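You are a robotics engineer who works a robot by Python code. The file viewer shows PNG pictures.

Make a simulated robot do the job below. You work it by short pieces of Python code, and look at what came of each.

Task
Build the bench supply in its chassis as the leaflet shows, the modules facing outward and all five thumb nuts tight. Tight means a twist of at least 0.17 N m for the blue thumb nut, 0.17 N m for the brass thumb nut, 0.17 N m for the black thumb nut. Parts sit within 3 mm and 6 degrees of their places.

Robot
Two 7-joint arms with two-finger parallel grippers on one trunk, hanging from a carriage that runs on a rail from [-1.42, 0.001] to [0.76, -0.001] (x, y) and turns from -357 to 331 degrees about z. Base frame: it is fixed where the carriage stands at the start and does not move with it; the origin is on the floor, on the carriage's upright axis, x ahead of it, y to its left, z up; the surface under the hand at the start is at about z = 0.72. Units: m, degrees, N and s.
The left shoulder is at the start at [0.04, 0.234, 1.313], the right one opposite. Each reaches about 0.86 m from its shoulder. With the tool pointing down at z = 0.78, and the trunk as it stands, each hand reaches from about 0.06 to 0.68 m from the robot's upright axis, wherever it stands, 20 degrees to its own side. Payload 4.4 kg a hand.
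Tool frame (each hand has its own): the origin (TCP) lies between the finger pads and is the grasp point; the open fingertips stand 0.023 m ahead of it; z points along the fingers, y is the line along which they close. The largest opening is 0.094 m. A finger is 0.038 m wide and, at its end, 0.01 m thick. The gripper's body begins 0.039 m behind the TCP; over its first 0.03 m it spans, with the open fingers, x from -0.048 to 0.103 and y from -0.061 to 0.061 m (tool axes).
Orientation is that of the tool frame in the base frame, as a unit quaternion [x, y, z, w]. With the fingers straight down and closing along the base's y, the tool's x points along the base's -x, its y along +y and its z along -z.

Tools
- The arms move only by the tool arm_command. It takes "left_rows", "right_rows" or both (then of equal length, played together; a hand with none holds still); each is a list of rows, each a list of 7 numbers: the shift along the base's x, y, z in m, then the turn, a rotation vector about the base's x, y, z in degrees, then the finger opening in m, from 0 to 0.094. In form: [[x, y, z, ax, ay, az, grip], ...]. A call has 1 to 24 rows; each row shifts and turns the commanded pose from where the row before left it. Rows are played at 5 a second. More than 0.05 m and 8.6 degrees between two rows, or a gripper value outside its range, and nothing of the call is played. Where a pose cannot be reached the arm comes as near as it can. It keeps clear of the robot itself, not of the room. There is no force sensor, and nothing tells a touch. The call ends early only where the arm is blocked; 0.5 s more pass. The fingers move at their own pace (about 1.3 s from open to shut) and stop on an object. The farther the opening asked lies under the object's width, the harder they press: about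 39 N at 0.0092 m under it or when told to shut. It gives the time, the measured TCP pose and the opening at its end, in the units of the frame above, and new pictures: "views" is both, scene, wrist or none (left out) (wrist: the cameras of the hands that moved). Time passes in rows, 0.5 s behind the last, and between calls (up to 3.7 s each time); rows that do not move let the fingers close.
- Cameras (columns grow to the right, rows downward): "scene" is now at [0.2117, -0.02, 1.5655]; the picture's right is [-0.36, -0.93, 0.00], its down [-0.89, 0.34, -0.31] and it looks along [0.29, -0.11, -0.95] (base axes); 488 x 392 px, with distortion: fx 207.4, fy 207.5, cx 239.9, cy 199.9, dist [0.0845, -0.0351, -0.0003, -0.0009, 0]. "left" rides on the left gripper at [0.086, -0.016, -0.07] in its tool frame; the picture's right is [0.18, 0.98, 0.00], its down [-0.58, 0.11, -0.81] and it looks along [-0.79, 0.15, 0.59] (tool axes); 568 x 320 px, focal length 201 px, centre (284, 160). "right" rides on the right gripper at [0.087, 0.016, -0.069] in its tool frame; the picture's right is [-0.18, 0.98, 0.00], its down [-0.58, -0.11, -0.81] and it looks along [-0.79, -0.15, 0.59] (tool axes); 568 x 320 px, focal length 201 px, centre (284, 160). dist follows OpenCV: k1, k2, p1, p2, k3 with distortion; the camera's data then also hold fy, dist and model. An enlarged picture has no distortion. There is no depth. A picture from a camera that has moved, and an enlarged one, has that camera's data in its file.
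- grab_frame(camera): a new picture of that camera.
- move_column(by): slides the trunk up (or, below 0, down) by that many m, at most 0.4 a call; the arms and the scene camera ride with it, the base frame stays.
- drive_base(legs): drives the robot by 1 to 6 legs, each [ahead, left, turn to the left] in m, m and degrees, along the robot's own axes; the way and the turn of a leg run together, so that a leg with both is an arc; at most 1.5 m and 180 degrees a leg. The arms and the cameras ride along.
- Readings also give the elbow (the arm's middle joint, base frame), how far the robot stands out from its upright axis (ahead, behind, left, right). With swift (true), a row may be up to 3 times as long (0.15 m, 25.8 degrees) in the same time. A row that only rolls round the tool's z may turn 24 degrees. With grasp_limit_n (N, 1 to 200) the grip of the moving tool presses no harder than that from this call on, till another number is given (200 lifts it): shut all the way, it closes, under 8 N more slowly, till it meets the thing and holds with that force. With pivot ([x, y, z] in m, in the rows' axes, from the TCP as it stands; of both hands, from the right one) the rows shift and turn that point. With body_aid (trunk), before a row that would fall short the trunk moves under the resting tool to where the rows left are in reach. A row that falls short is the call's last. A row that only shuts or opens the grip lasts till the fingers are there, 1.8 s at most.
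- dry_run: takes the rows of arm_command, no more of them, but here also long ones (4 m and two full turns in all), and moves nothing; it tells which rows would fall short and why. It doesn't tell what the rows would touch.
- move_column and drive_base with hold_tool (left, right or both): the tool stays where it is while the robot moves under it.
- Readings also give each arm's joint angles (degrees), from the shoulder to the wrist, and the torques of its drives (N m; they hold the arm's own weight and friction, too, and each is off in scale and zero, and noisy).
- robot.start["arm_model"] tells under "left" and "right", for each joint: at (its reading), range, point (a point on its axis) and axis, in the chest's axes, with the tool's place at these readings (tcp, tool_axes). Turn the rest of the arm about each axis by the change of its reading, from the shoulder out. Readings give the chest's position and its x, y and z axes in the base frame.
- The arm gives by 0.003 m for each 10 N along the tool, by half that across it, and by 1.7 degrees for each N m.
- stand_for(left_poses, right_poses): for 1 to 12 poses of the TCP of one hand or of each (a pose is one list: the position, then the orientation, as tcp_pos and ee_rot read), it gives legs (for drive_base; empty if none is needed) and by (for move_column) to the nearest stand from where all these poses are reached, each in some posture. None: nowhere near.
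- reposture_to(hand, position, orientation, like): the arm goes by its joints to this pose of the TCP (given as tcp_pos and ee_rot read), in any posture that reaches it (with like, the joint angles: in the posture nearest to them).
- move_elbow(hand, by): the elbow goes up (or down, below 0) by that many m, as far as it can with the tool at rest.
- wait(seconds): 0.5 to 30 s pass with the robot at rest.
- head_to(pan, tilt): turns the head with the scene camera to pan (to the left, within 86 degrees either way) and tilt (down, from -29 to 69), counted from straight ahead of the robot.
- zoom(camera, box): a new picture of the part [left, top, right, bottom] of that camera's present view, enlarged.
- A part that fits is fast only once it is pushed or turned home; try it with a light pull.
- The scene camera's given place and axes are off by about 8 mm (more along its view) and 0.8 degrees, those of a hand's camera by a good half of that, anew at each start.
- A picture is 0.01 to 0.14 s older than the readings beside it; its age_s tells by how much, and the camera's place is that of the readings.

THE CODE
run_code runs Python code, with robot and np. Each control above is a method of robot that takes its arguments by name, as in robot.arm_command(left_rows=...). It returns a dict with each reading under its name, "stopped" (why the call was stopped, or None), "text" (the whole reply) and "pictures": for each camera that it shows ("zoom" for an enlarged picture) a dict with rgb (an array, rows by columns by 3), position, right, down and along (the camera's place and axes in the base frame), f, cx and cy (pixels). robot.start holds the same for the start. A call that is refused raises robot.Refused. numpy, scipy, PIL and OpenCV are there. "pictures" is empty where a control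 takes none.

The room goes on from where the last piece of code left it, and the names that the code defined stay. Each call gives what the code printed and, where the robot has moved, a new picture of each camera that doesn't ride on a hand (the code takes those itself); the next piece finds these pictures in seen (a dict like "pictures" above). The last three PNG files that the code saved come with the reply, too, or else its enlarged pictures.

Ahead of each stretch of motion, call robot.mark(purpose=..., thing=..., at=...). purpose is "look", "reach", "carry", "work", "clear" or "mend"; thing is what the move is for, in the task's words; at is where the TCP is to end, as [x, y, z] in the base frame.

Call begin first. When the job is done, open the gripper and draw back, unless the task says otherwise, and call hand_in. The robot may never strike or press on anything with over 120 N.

Request:
begin()

```text
The code runs in /workdir/runs/start0.
time: 0.0
left_tcp_pos: [0.4471, -0.0386, 1.0397]
left_ee_rot: [0.0, 1.0, -0.001, 0.001]
left_width: 0.094
left_joint angles: [49.4, 5.7, -59.8, 99.3, 49.6, -115.2, 72.9]
left_joint torques: [17.22, -4.77, 5.68, 4.84, 0.18, -0.31, -0.25]
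left_elbow: [0.3339, 0.2475, 1.0817]
right_tcp_pos: [0.3898, -0.4148, 0.9992]
right_ee_rot: [0.0, 1.0, -0.001, 0.0]
right_width: 0.094
right_joint angles: [5.4, 53.8, -7.2, 117.1, 56.9, -105.2, 26.7]
right_joint torques: [9.07, 14.12, 5.93, 4.97, -0.08, -0.21, 0.14]
right_elbow: [0.094, -0.5335, 1.0919]
trunk travel left (down, up): [-0.45, 0.32]
robot x, y, heading: [-0.0005, 0.0006, 0.2]
stands out: [0.495, 0.094, 0.314, 0.618]
chest position: [-0.0014, 0.0002, 1.3124]
chest axes: [[1.0, 0.0, 0.0], [0.0, 1.0, 0.0], [0.0, 0.0, 1.0]]
head pan, tilt: [-21.1, 71.7]
at 0 s; pictures: scene
```

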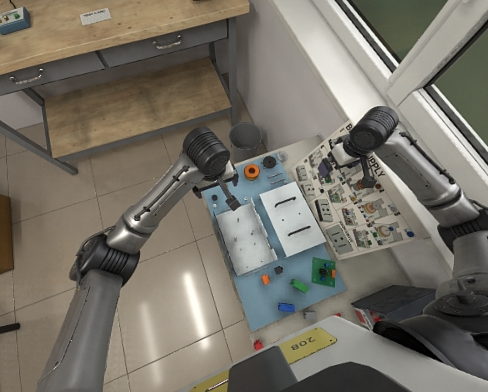

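```python
from PIL import Image
import json
print(robot.start.keys())
print(robot.start['text'] if 'text' in robot.start else '')
print(robot.start['arm_model'])
def save(p,name,s=1):
    im=Image.fromarray(p['rgb'])
    if s!=1: im=im.resize((int(im.width*s),int(im.height*s)),Image.LANCZOS)
    im.save(name)
r=robot.zoom(camera='scene',box=[190,130,420,340])
print(r['text'])
z=r['pictures']['zoom'];print({k:v for k,v in z.items() if k!='rgb'},z['rgb'].shape)
save(z,'a.png')
r=robot.grab_frame(camera='left');save(r['pictures']['left'],'b.png',2)
r=robot.grab_frame(camera='right');save(r['pictures']['right'],'c.png',2)
```

```text
dict_keys(['stopped', 'text', 'time', 'left_tcp_pos', 'left_ee_rot', 'left_width', 'left_joint angles', 'left_joint torques', 'left_elbow', 'right_tcp_pos', 'right_ee_rot', 'right_width', 'right_joint angles', 'right_joint torques', 'right_elbow', 'trunk travel left (down, up)', 'robot x, y, heading', 'stands out', 'chest position', 'chest axes', 'head pan, tilt', 'pictures', 'arm_model'])
time: 0.0
left_tcp_pos: [0.4471, -0.0386, 1.0397]
left_ee_rot: [0.0, 1.0, -0.001, 0.001]
left_width: 0.094
left_joint angles: [49.4, 5.7, -59.8, 99.3, 49.6, -115.2, 72.9]
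left_joint torques: [17.22, -4.77, 5.68, 4.84, 0.18, -0.31, -0.25]
left_elbow: [0.3339, 0.2475, 1.0817]
right_tcp_pos: [0.3898, -0.4148, 0.9992]
right_ee_rot: [0.0, 1.0, -0.001, 0.0]
right_width: 0.094
right_joint angles: [5.4, 53.8, -7.2, 117.1, 56.9, -105.2, 26.7]
right_joint torques: [9.07, 14.12, 5.93, 4.97, -0.08, -0.21, 0.14]
right_elbow: [0.094, -0.5335, 1.0919]
trunk travel left (down, up): [-0.45, 0.32]
robot x, y, heading: [-0.0005, 0.0006, 0.2]
stands out: [0.495, 0.094, 0.314, 0.618]
chest position: [-0.0014, 0.0002, 1.3124]
chest axes: [[1.0, 0.0, 0.0], [0.0, 1.0, 0.0], [0.0, 0.0, 1.0]]
head pan, tilt: [-21.1, 71.7]
{'left': {'at': [49.43, 5.75, -59.84, 99.25, 49.63, -115.17, 72.92], 'range': [[-66.0, 170.0], [-23.0, 147.0], [-147.0, 147.0], [2.0, 144.0], [-164.0, 164.0], [-115.0, 115.0], [-172.0, 172.0]], 'point': [[0.04, 0.1614, 0.0], [0.04, 0.2343, 0.0], [0.1249, 0.2456, -0.0727], [0.3353, 0.2449, -0.2321], [0.3883, 0.1536, -0.2062], [0.4472, -0.0379, -0.1121], [0.4472, -0.0379, -0.1671]], 'axis': [[0.0, -1.0, 0.0], [0.6503, 0.0, 0.7597], [-0.7558, -0.1001, 0.6471], [-0.5241, -0.4999, -0.6895], [-0.2658, 0.8652, -0.4252], [-0.9559, -0.2937, 0.0001], [0.0001, -0.0001, 1.0]], 'slides': [False, False, False, False, False, False, False], 'tcp': [0.4471, -0.0379, -0.2741], 'tool_axes': [[-1.0, 0.0, 0.0001], [0.0, 1.0, 0.0001], [-0.0001, 0.0001, -1.0]]}, 'right': {'at': [5.43, 53.8, -7.16, 117.15, 56.91, -105.25, 26.67], 'range': [[-66.0, 170.0], [-23.0, 147.0], [-147.0, 147.0], [2.0, 144.0], [-164.0, 164.0], [-115.0, 115.0], [-172.0, 172.0]], 'point': [[0.04, -0.1614, 0.0], [0.04, -0.2344, 0.0], [0.0463, -0.325, -0.066], [0.0921, -0.5343, -0.2204], [0.1977, -0.5105, -0.2094], [0.3885, -0.4145, -0.1513], [0.3885, -0.4146, -0.2063]], 'axis': [[0.0, -1.0, 0.0], [-0.9955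, 0.0, -0.0947], [0.0559, -0.807, -0.588], [0.0483, -0.586, 0.8089], [0.8619, 0.4337, 0.2627], [0.4492, -0.8934, 0.001], [0.0002, -0.001, -1.0]], 'slides': [False, False, False, False, False, False, False], 'tcp': [0.3885, -0.4147, -0.3133], 'tool_axes': [[-1.0, -0.0004, -0.0002], [-0.0004, 1.0, -0.001], [0.0002, -0.001, -1.0]]}}
1.91 times; it has an f, cx and cy of its own
{'position': array([ 0.2117, -0.02  ,  1.5655]), 'right': array([-0.3604, -0.9328,  0.    ]), 'down': array([-0.8854,  0.3421, -0.3147]), 'along': array([ 0.2935, -0.1134, -0.9492]), 'f': 397.0, 'cx': 125.6, 'cy': 131.9, 'age_s': 0.034} (392, 488, 3)
at 0 s; pictures: a.png, b.png, c.png
```

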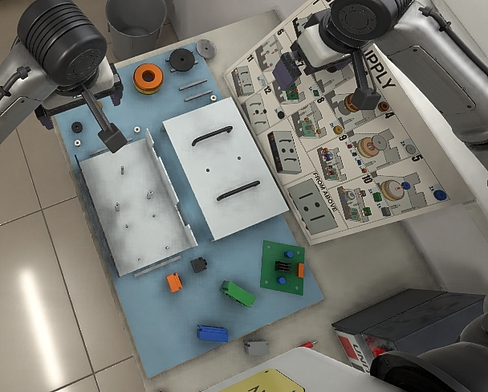

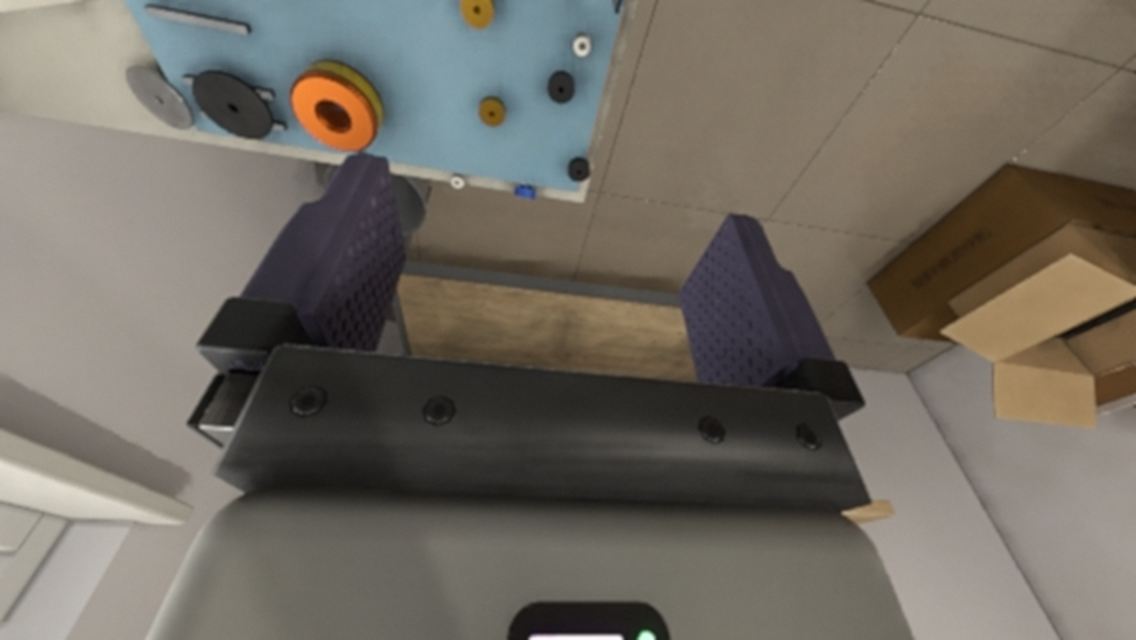

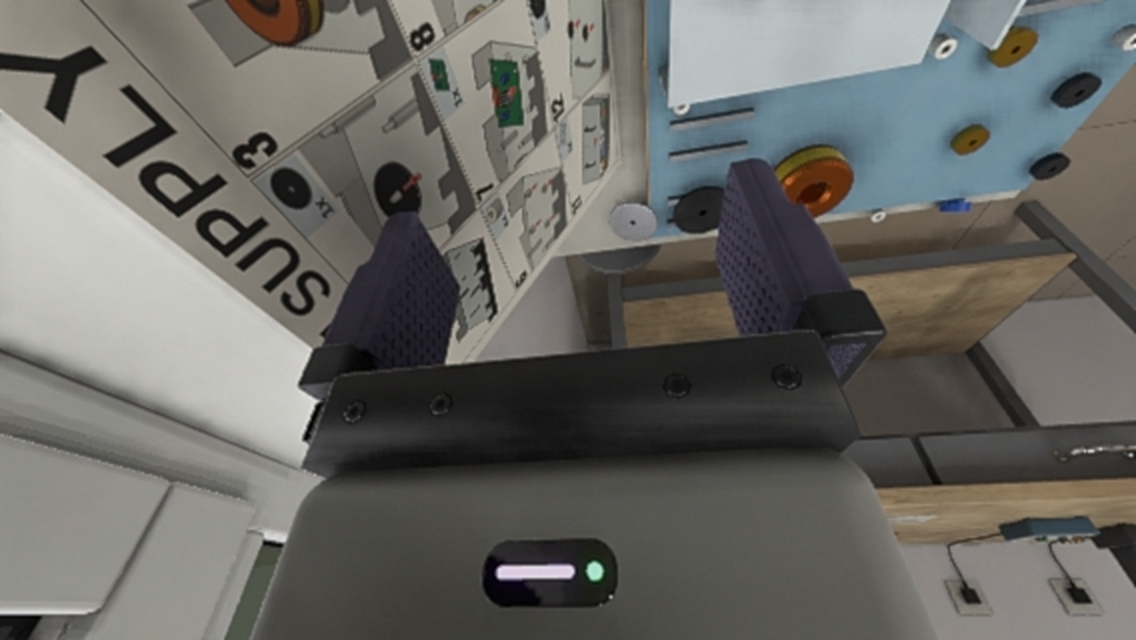

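```python
def zm(cam,box,name=None,s=2,rot=0):
    r=robot.zoom(camera=cam,box=box)
    z=r['pictures']['zoom']
    if name:
        im=Image.fromarray(z['rgb'])
        if s!=1: im=im.resize((int(im.width*s),int(im.height*s)),Image.LANCZOS)
        if rot: im=im.rotate(rot,expand=True,resample=Image.BICUBIC)
        im.save(name)
    return z
z1=zm('scene',[285,115,365,180],'a.png',2,90)
z2=zm('scene',[300,160,380,225],'b.png',2,90)
z3=zm('scene',[320,195,420,270],'c.png',2,90)
```

```text
at 0 s; pictures: a.png, b.png, c.png
```

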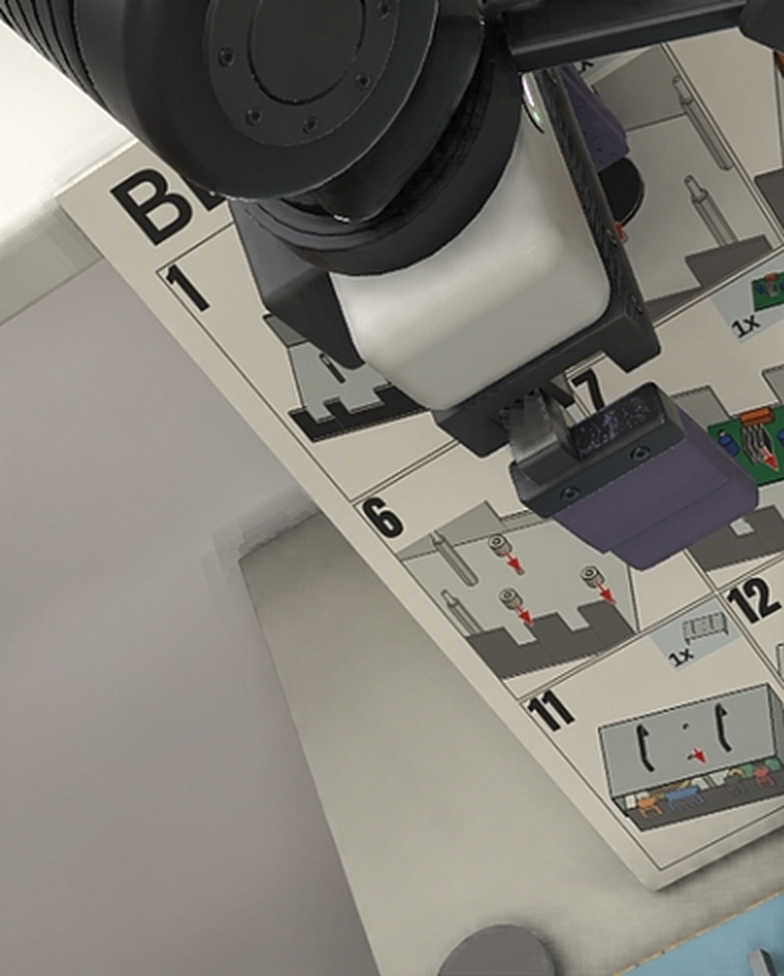

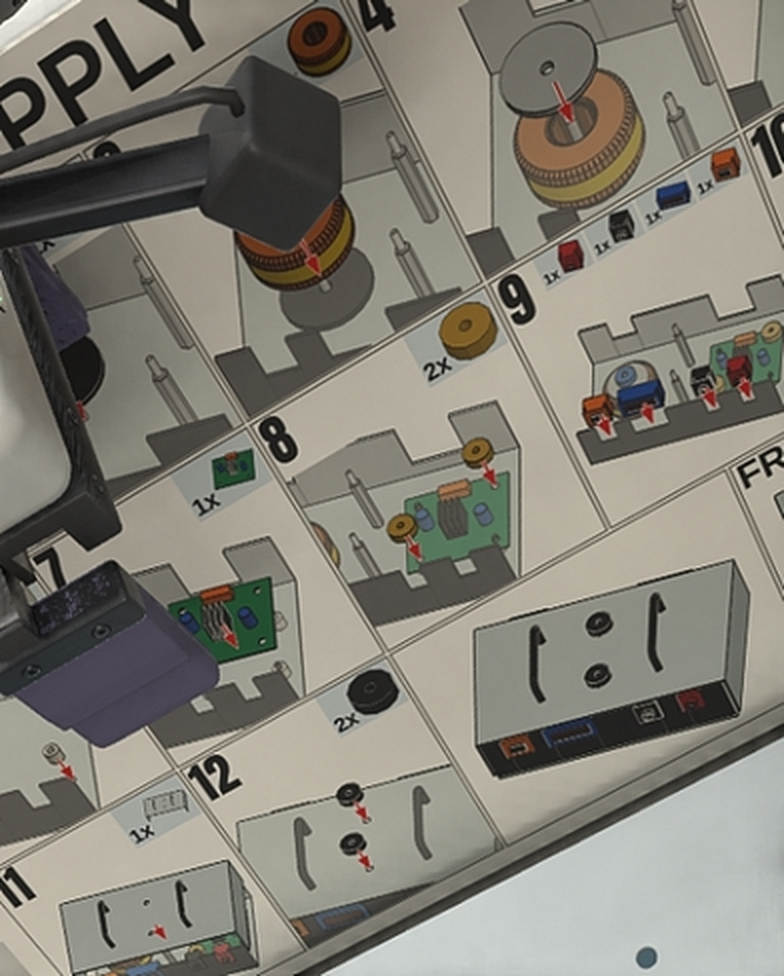

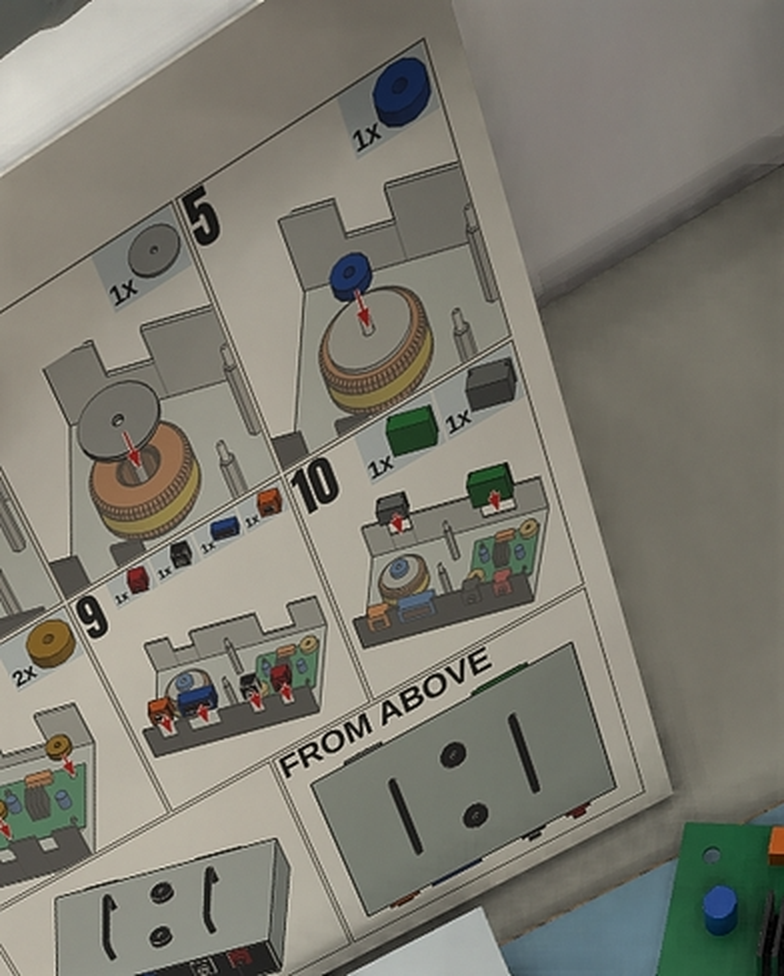

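```python
z1=zm('scene',[195,145,295,225],'a.png',2)
z2=zm('scene',[205,195,295,285],'b.png',2)
z3=zm('scene',[245,245,345,335],'c.png',2)
```

```text
at 0 s; pictures: a.png, b.png, c.png
```

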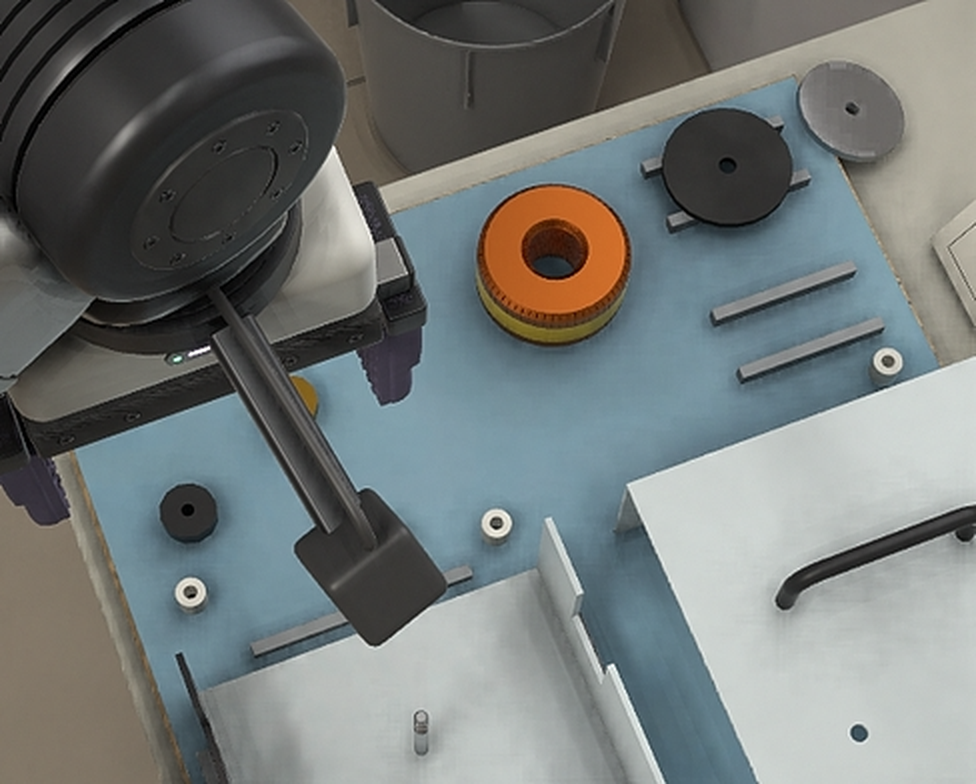

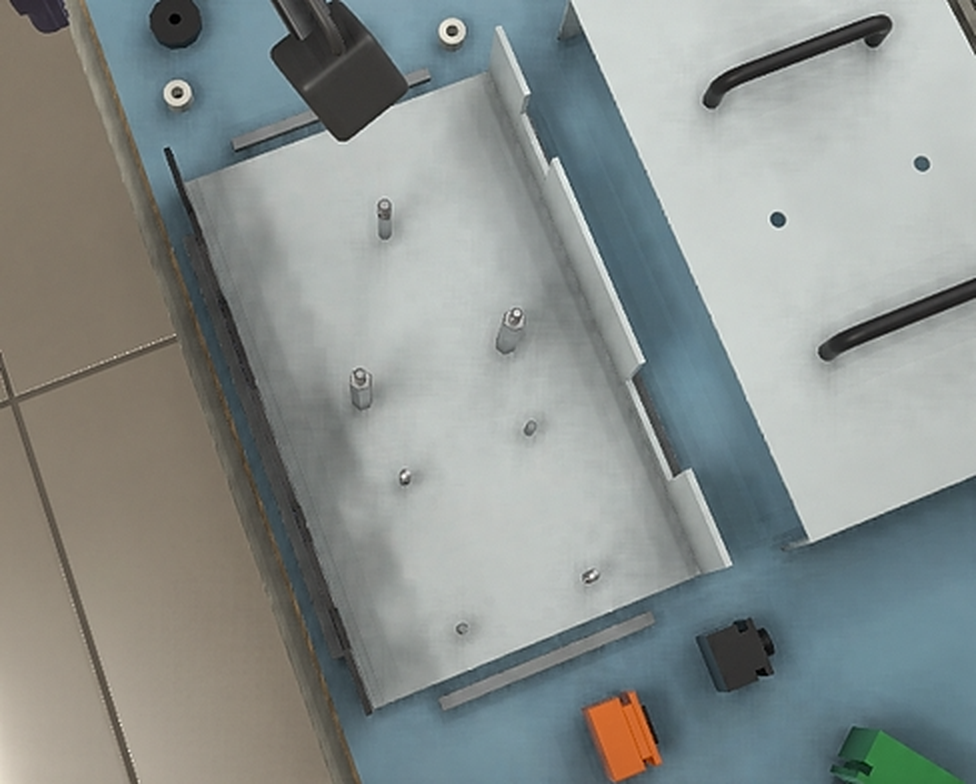

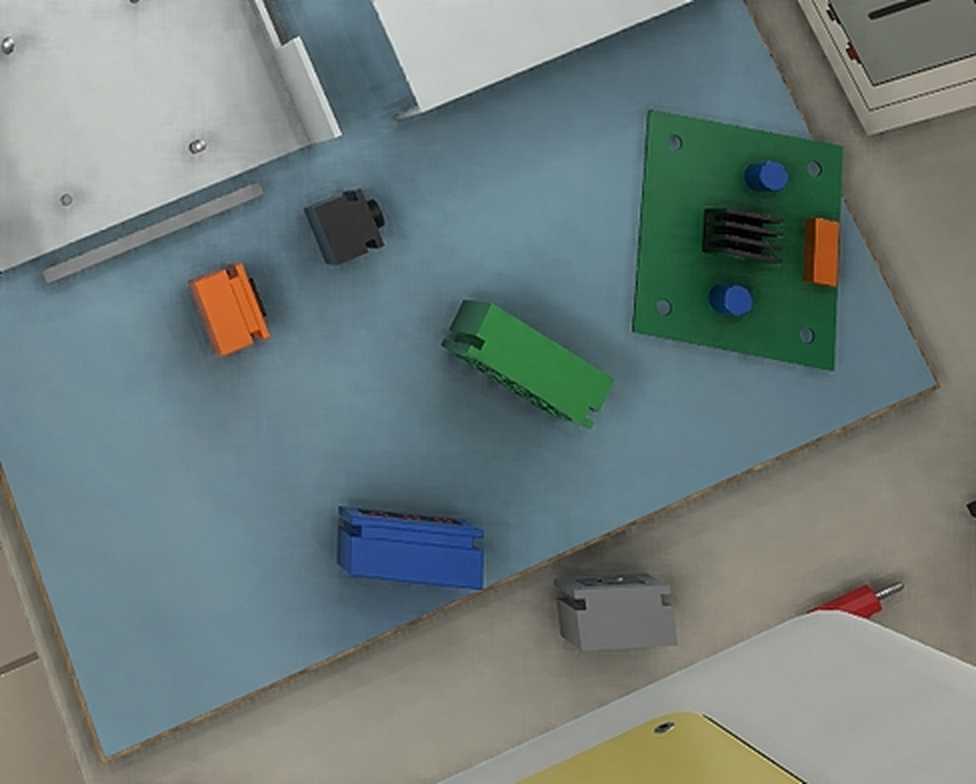

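```python
z1=zm('scene',[235,280,395,380],'a.png',2)
z2=zm('right',[120,0,320,190],'b.png',2,180)
z3=zm('left',[40,0,330,120],'c.png',2,0)
```

```text
at 0 s; pictures: a.png, b.png, c.png
```

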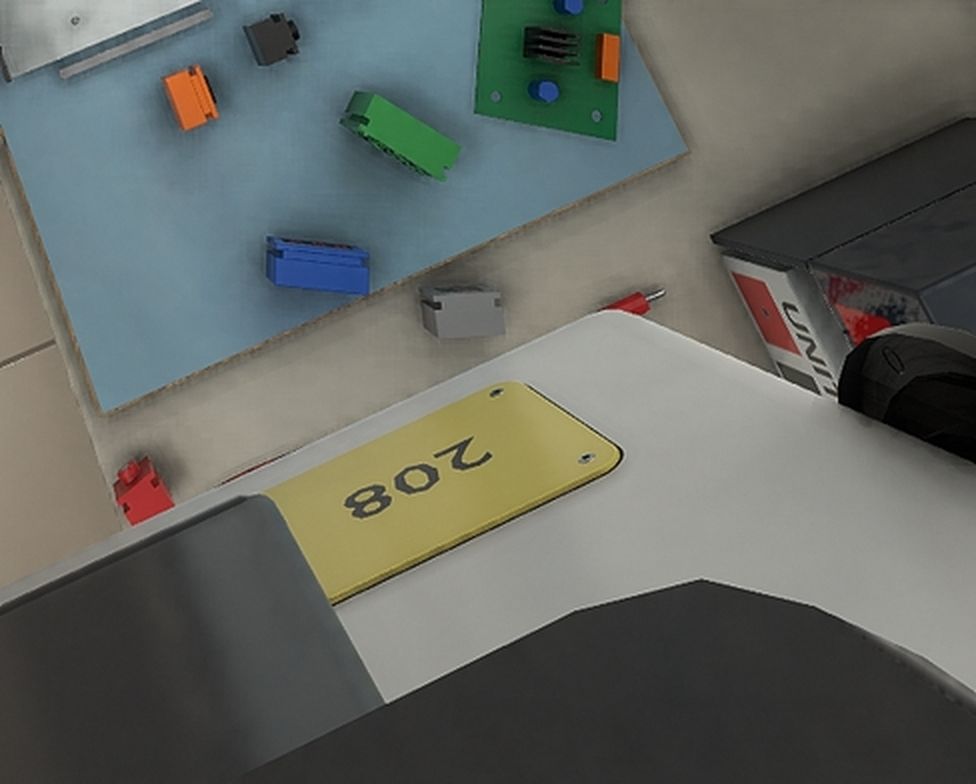

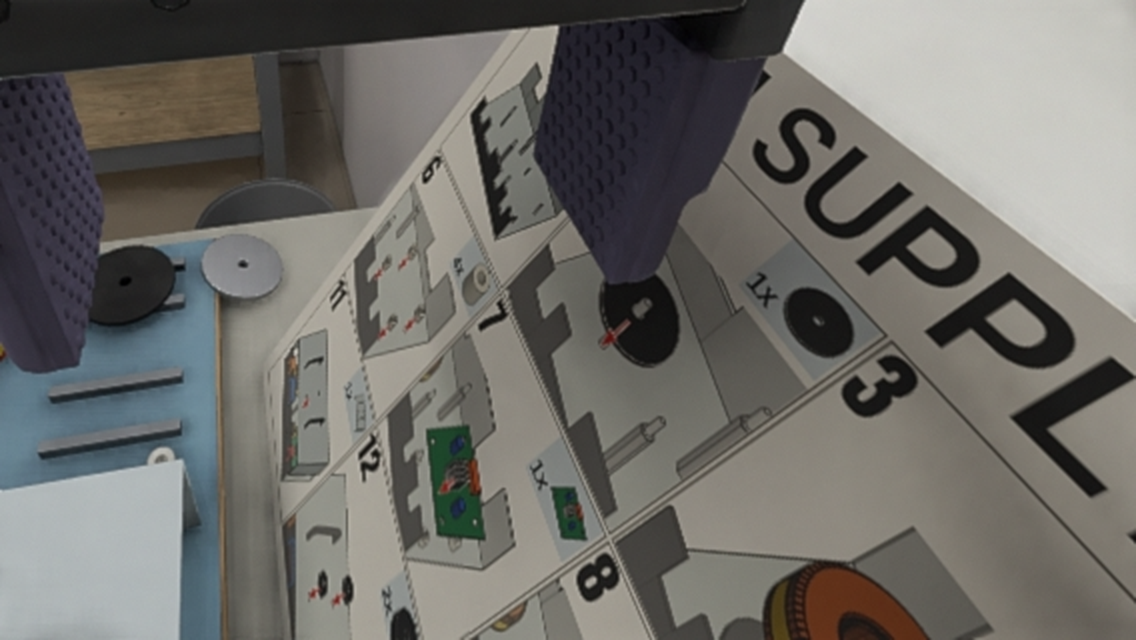

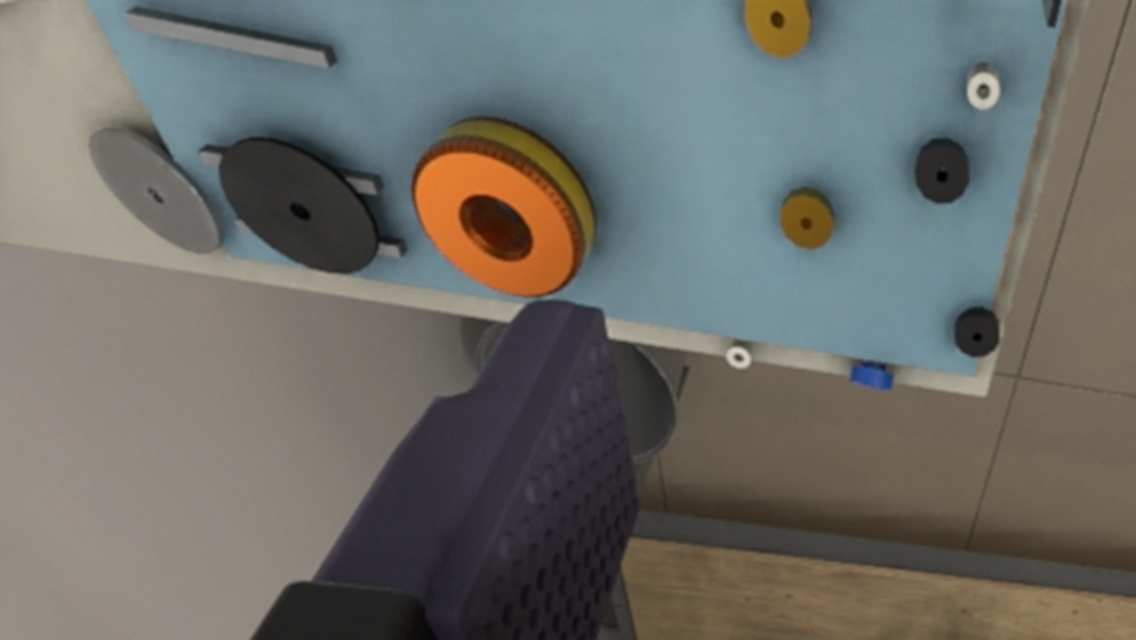

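```python
z1=zm('left',[215,70,305,120],'a.png',2)
z2=zm('right',[410,55,520,125],'b.png',2)
z3=zm('right',[295,35,385,130],'c.png',2)
```

```text
at 0 s; pictures: a.png, b.png, c.png
```

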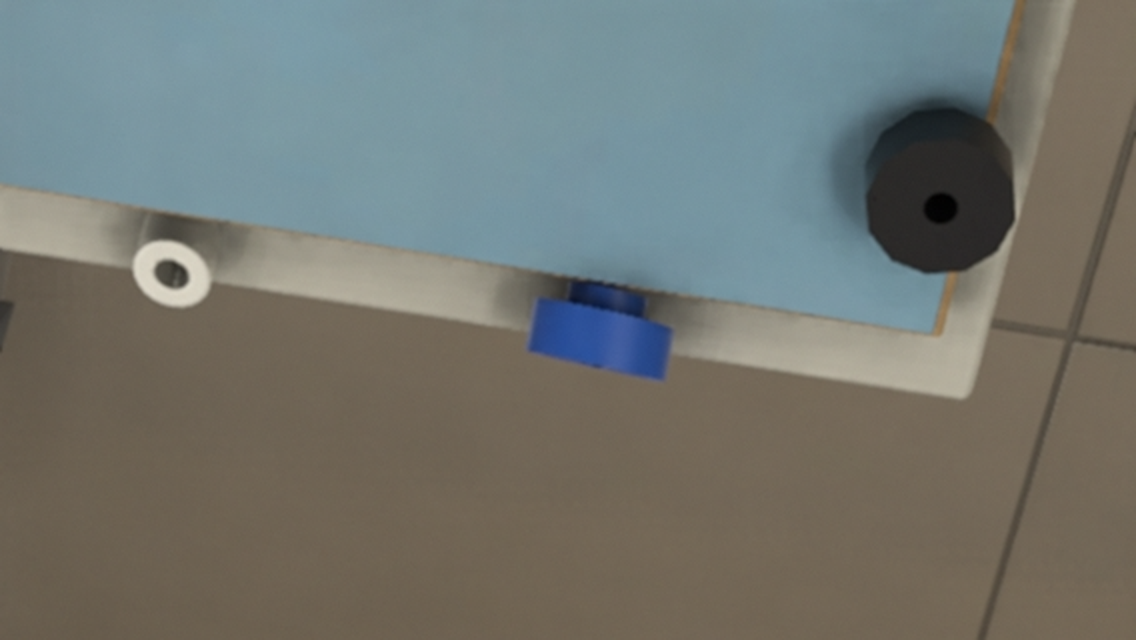

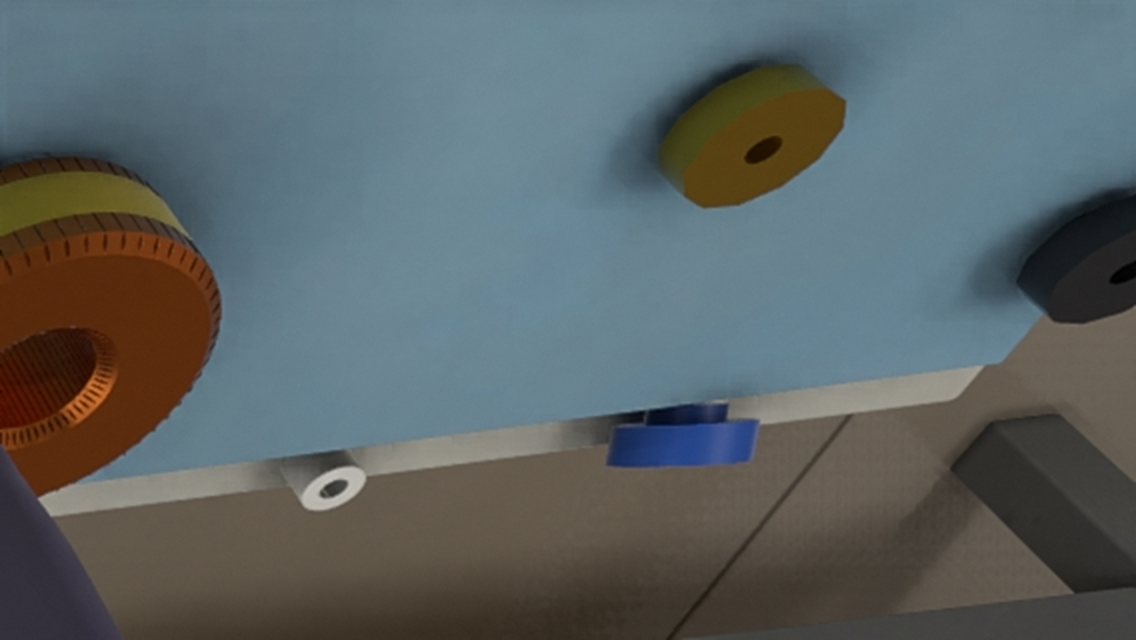

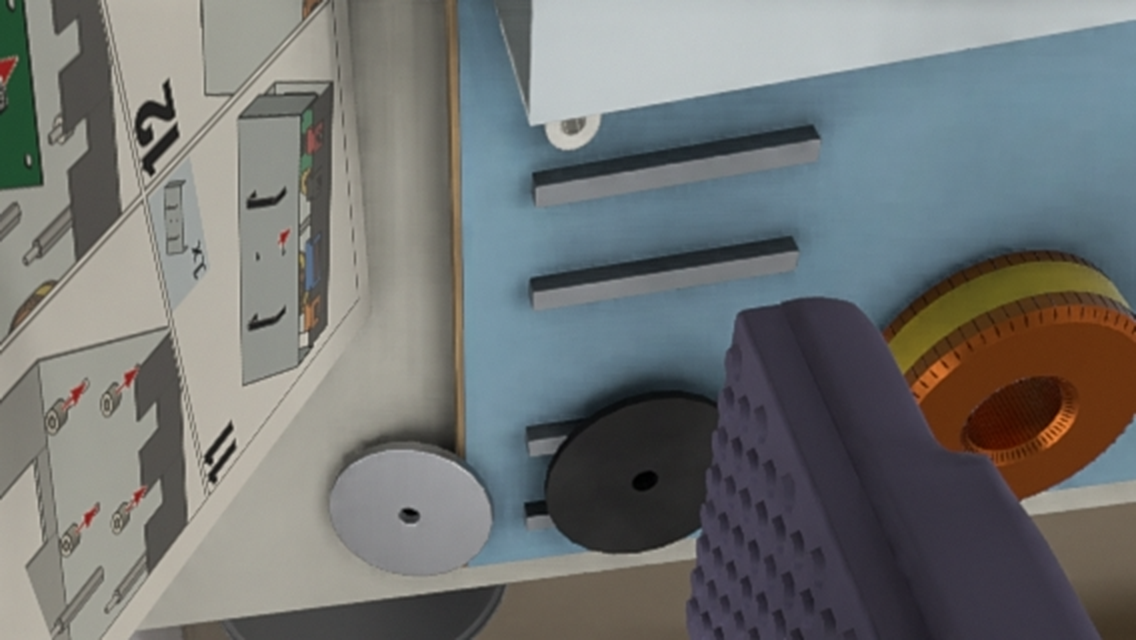

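```python
import cv2
from PIL import ImageDraw
from scipy.spatial.transform import Rotation as Rot
np.set_printoptions(precision=4,suppress=True,linewidth=160)
def proj(p,X):
    X=np.asarray(X,float); d=X-np.array(p['position'])
    z=d@np.array(p['along'])
    return np.stack([p['cx']+p['f']*(d@np.array(p['right']))/z,p['cy']+p['f']*(d@np.array(p['down']))/z],-1)
def ray(p,u,v):
    d=np.array(p['along'])+(u-p['cx'])/p['f']*np.array(p['right'])+(v-p['cy'])/p['f']*np.array(p['down'])
    return d/np.linalg.norm(d)
def onz(p,u,v,z):
    d=ray(p,u,v);o=np.array(p['position']);return o+d*(z-o[2])/d[2]
def ortho(ps,x0,x1,y0,y1,z,res):
    # seen as a person at +y looking to -y: right = -x, down = +y
    xs=np.arange(x1,x0,-res);ys=np.arange(y0,y1,res)
    X,Y=np.meshgrid(xs,ys);P=np.stack([X,Y,np.full_like(X,z)],-1)
    out=np.zeros(X.shape+(3,),np.uint8);best=np.full(X.shape,-1.)
    for p in ps:
        uv=proj(p,P).astype(np.float32);h,w=p['rgb'].shape[:2]
        m=np.minimum(np.minimum(uv[...,0],w-1-uv[...,0]),np.minimum(uv[...,1],h-1-uv[...,1]))
        m[((P-np.array(p['position']))@np.array(p['along']))<0]=-1
        im=cv2.remap(p['rgb'],uv[...,0],uv[...,1],cv2.INTER_CUBIC)
        k=(m>best)&(m>=0);out[k]=im[k];best[k]=m[k]
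    return out
def grid(im,x0,x1,y0,y1,res,step=0.05,full=False):
    I=Image.fromarray(im);D=ImageDraw.Draw(I)
    for x in np.arange(np.ceil(x0/step)*step,x1,step):
        u=(x1-x)/res;D.line([u,0,u,I.height if full else 10],fill=(255,255,0));D.text((u+2,10),'%.3f'%x,fill=(255,0,0))
        for y in np.arange(np.ceil(y0/step)*step,y1,step):
            v=(y-y0)/res;D.line([u-3,v,u+3,v],fill=(255,0,255));D.line([u,v-3,u,v+3],fill=(255,0,255))
    for y in np.arange(np.ceil(y0/step)*step,y1,step):
        v=(y-y0)/res;D.line([0,v,10,v],fill=(255,255,0));D.text((10,v+2),'%.3f'%y,fill=(255,0,0))
    return I
S0=[]
for u in range(190,420,64):
    for v in range(110,360,52):
        S0.append(zm('scene',[u,v,u+81,v+65]))
b=(-0.08,0.72,-0.52,0.08)
grid(ortho(S0,*b,0.72,0.0006),*b,0.0006).save('a.png')
print({k:v for k,v in S0[0].items() if k!='rgb'})
```

```text
{'position': array([ 0.2117, -0.02  ,  1.5655]), 'right': array([-0.3604, -0.9328,  0.    ]), 'down': array([-0.8854,  0.3421, -0.3147]), 'along': array([ 0.2935, -0.1134, -0.9492]), 'f': 1256.9, 'cx': 300.2, 'cy': 539.2, 'age_s': 0.034}
at 0 s; pictures: a.png
```

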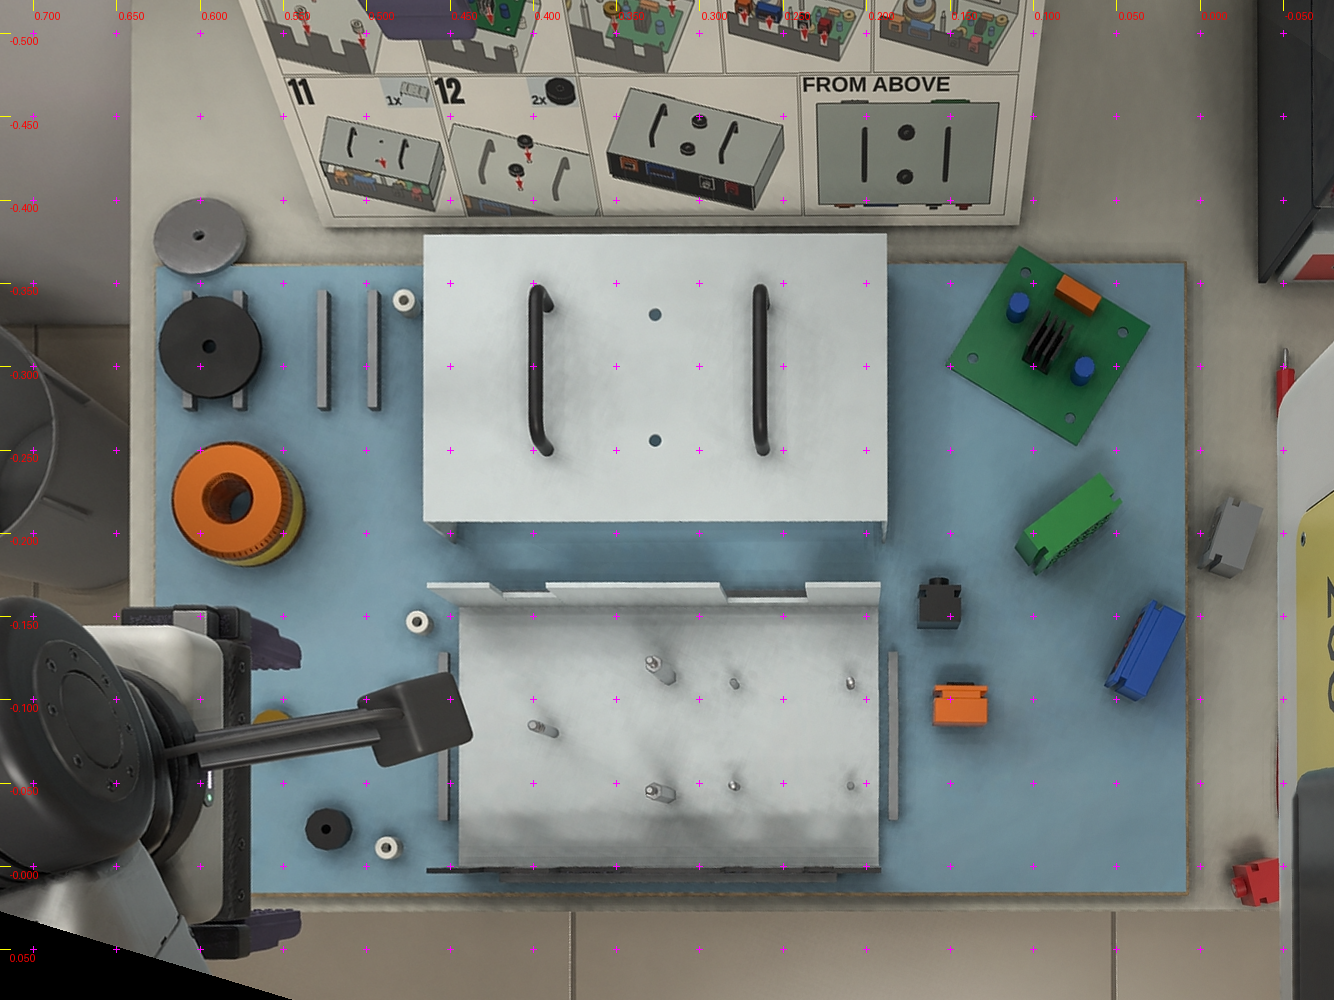

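```python
def sheet(ims,name,cols=2):
    ims=[Image.fromarray(i) if isinstance(i,np.ndarray) else i for i in ims]
    w=max(i.width for i in ims);h=max(i.height for i in ims);rows=(len(ims)+cols-1)//cols
    S=Image.new('RGB',(w*cols,h*rows))
    for k,i in enumerate(ims): S.paste(i,((k%cols)*w,(k//cols)*h))
    S.save(name)
def zs(u,v,w=30,cam='scene'):
    h=w*392/488 if cam=='scene' else w*320/568
    return zm(cam,[u-w/2,v-h/2,u+w/2,v+h/2])
ims=[zs(u,v) for u,v in [(266,279),(278,270),(299,286),(286,308),(309,315),(258,344)]]
print(ims[0]['f'])
sheet([i['rgb'] for i in ims],'a.png',3)
def rot90(z,s=1.6):
    im=Image.fromarray(z['rgb']);return im.resize((int(im.width*s),int(im.height*s)),Image.LANCZOS).rotate(90,expand=True)
sheet([rot90(zs(347,217,40)),rot90(zs(363,238,40))],'b.png')
sheet([rot90(zs(324,210,40)),rot90(zs(338,243,40))],'c.png')
```

```text
3215.1
at 0 s; pictures: a.png, b.png, c.png
```

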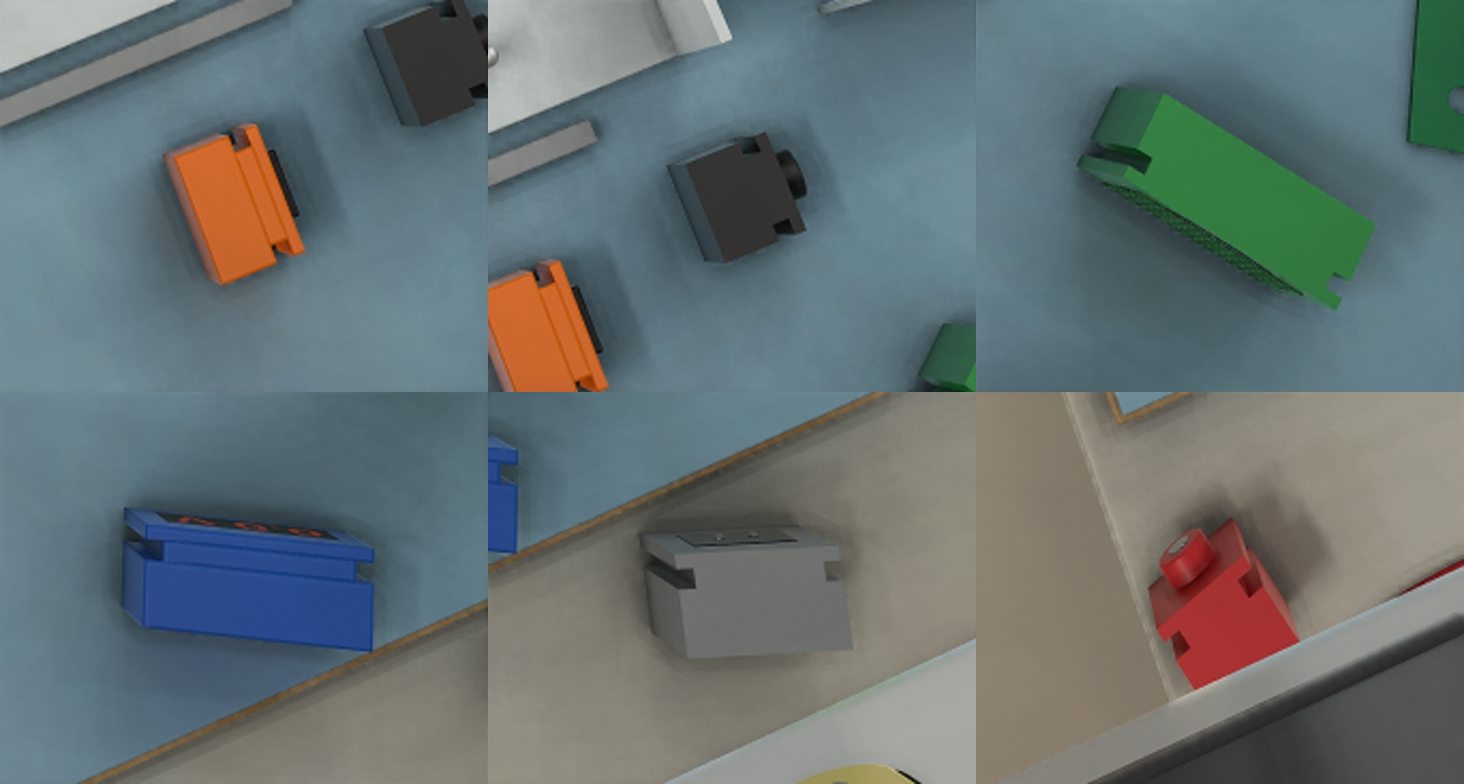

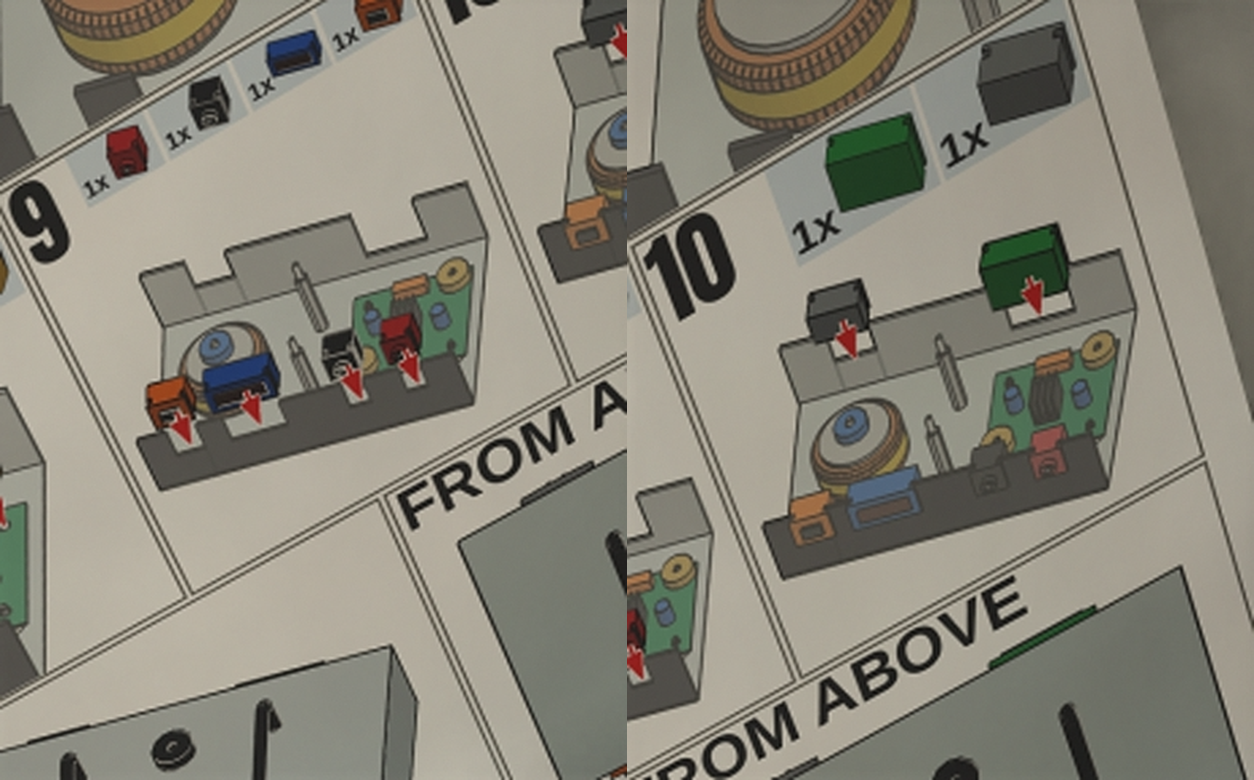

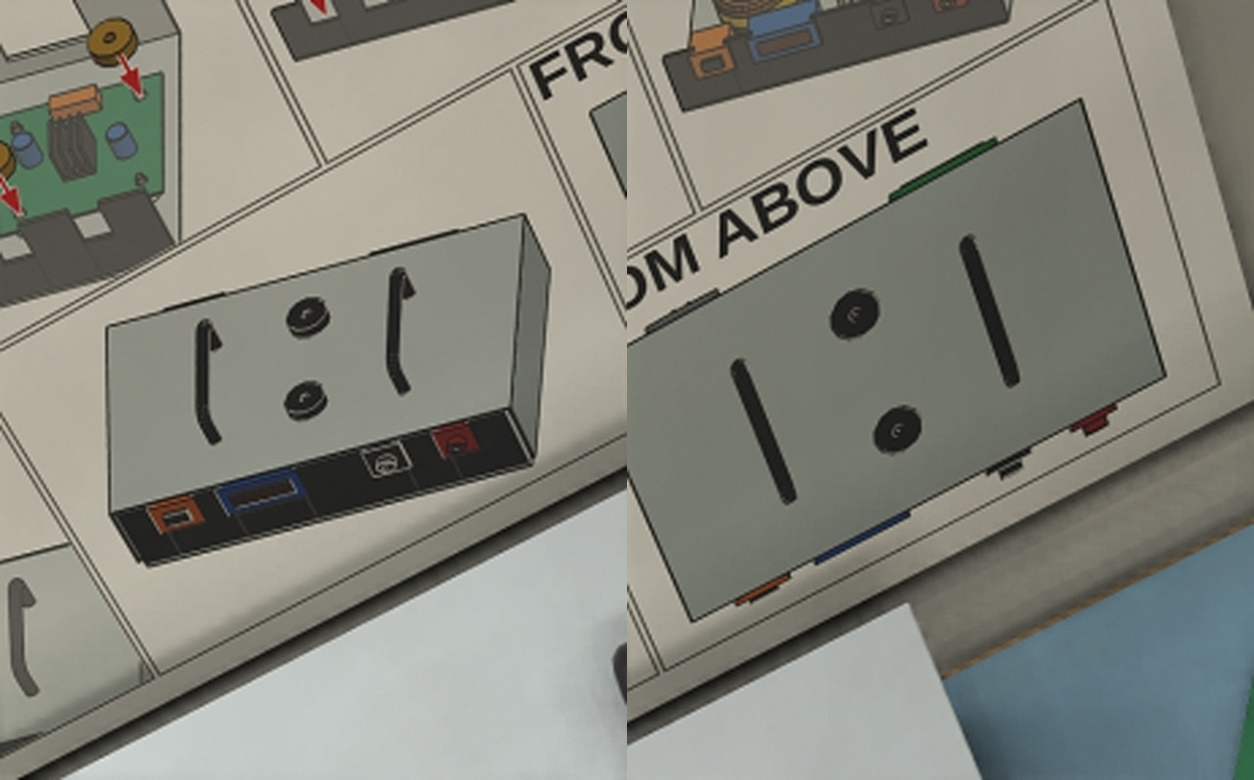

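```python
st=robot.start
def Tmat(pos,q):
    T=np.eye(4);T[:3,:3]=Rot.from_quat(q).as_matrix();T[:3,3]=pos;return T
TL0=Tmat(st['left_tcp_pos'],st['left_ee_rot']);TR0=Tmat(st['right_tcp_pos'],st['right_ee_rot'])
def totool(p,T):
    q=dict(p);R=T[:3,:3]
    q['position']=R.T@(np.array(p['position'])-T[:3,3])
    for k in('right','down','along'):q[k]=R.T@np.array(p[k])
    return q
def planeview(p,o,eu,ev,nu,nv,res):
    U,V=np.meshgrid(np.arange(nu)*res,np.arange(nv)*res)
    P=np.array(o)+U[...,None]*np.array(eu)+V[...,None]*np.array(ev)
    uv=proj(p,P).astype(np.float32)
    return cv2.remap(p['rgb'],uv[...,0],uv[...,1],cv2.INTER_CUBIC)
za=zm('left',[80,60,280,200]);zb=zm('left',[290,90,490,220])
L0=robot.grab_frame(camera='left')['pictures']['left'];R0=robot.grab_frame(camera='right')['pictures']['right']
for p,T in((L0,TL0),(R0,TR0)):
    q=totool(p,T);print({k:v for k,v in q.items() if k!='rgb'})
ims=[]
for z,y in((za,-0.047),(zb,0.047)):
    im=Image.fromarray(planeview(totool(z,TL0),[-0.035,y,-0.05],[1,0,0],[0,0,1],560,700,0.000125))
    D=ImageDraw.Draw(im)
    for x in np.arange(-0.03,0.031,0.01):
        u=(x+0.035)/0.000125;D.line([u,0,u,700],fill=(255,255,0));D.text((u+2,2),'%.2f'%x)
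    for zz in np.arange(-0.04,0.031,0.01):
        v=(zz+0.05)/0.000125;D.line([0,v,560,v],fill=(255,255,0));D.text((2,v+2),'%.2f'%zz)
    ims.append(im)
sheet(ims,'a.png')
sheet([za['rgb'],zb['rgb']],'b.png')
zc=zm('scene',[190,160,250,210],'c.png',2)
```

```text
{'position': array([ 0.0861, -0.0155, -0.0711]), 'right': array([ 0.1835,  0.983 , -0.0034]), 'down': array([-0.5846,  0.1065, -0.8043]), 'along': array([-0.7903,  0.1496,  0.5942]), 'f': 200.8, 'cx': 284.0, 'cy': 160.0, 'age_s': 0.036}
{'position': array([ 0.0873,  0.0147, -0.0682]), 'right': array([-0.1833,  0.9831,  0.    ]), 'down': array([-0.5819, -0.1084, -0.806 ]), 'along': array([-0.7923, -0.1478,  0.5919]), 'f': 200.8, 'cx': 284.0, 'cy': 160.0, 'age_s': 0.017}
at 0 s; pictures: a.png, b.png, c.png
```

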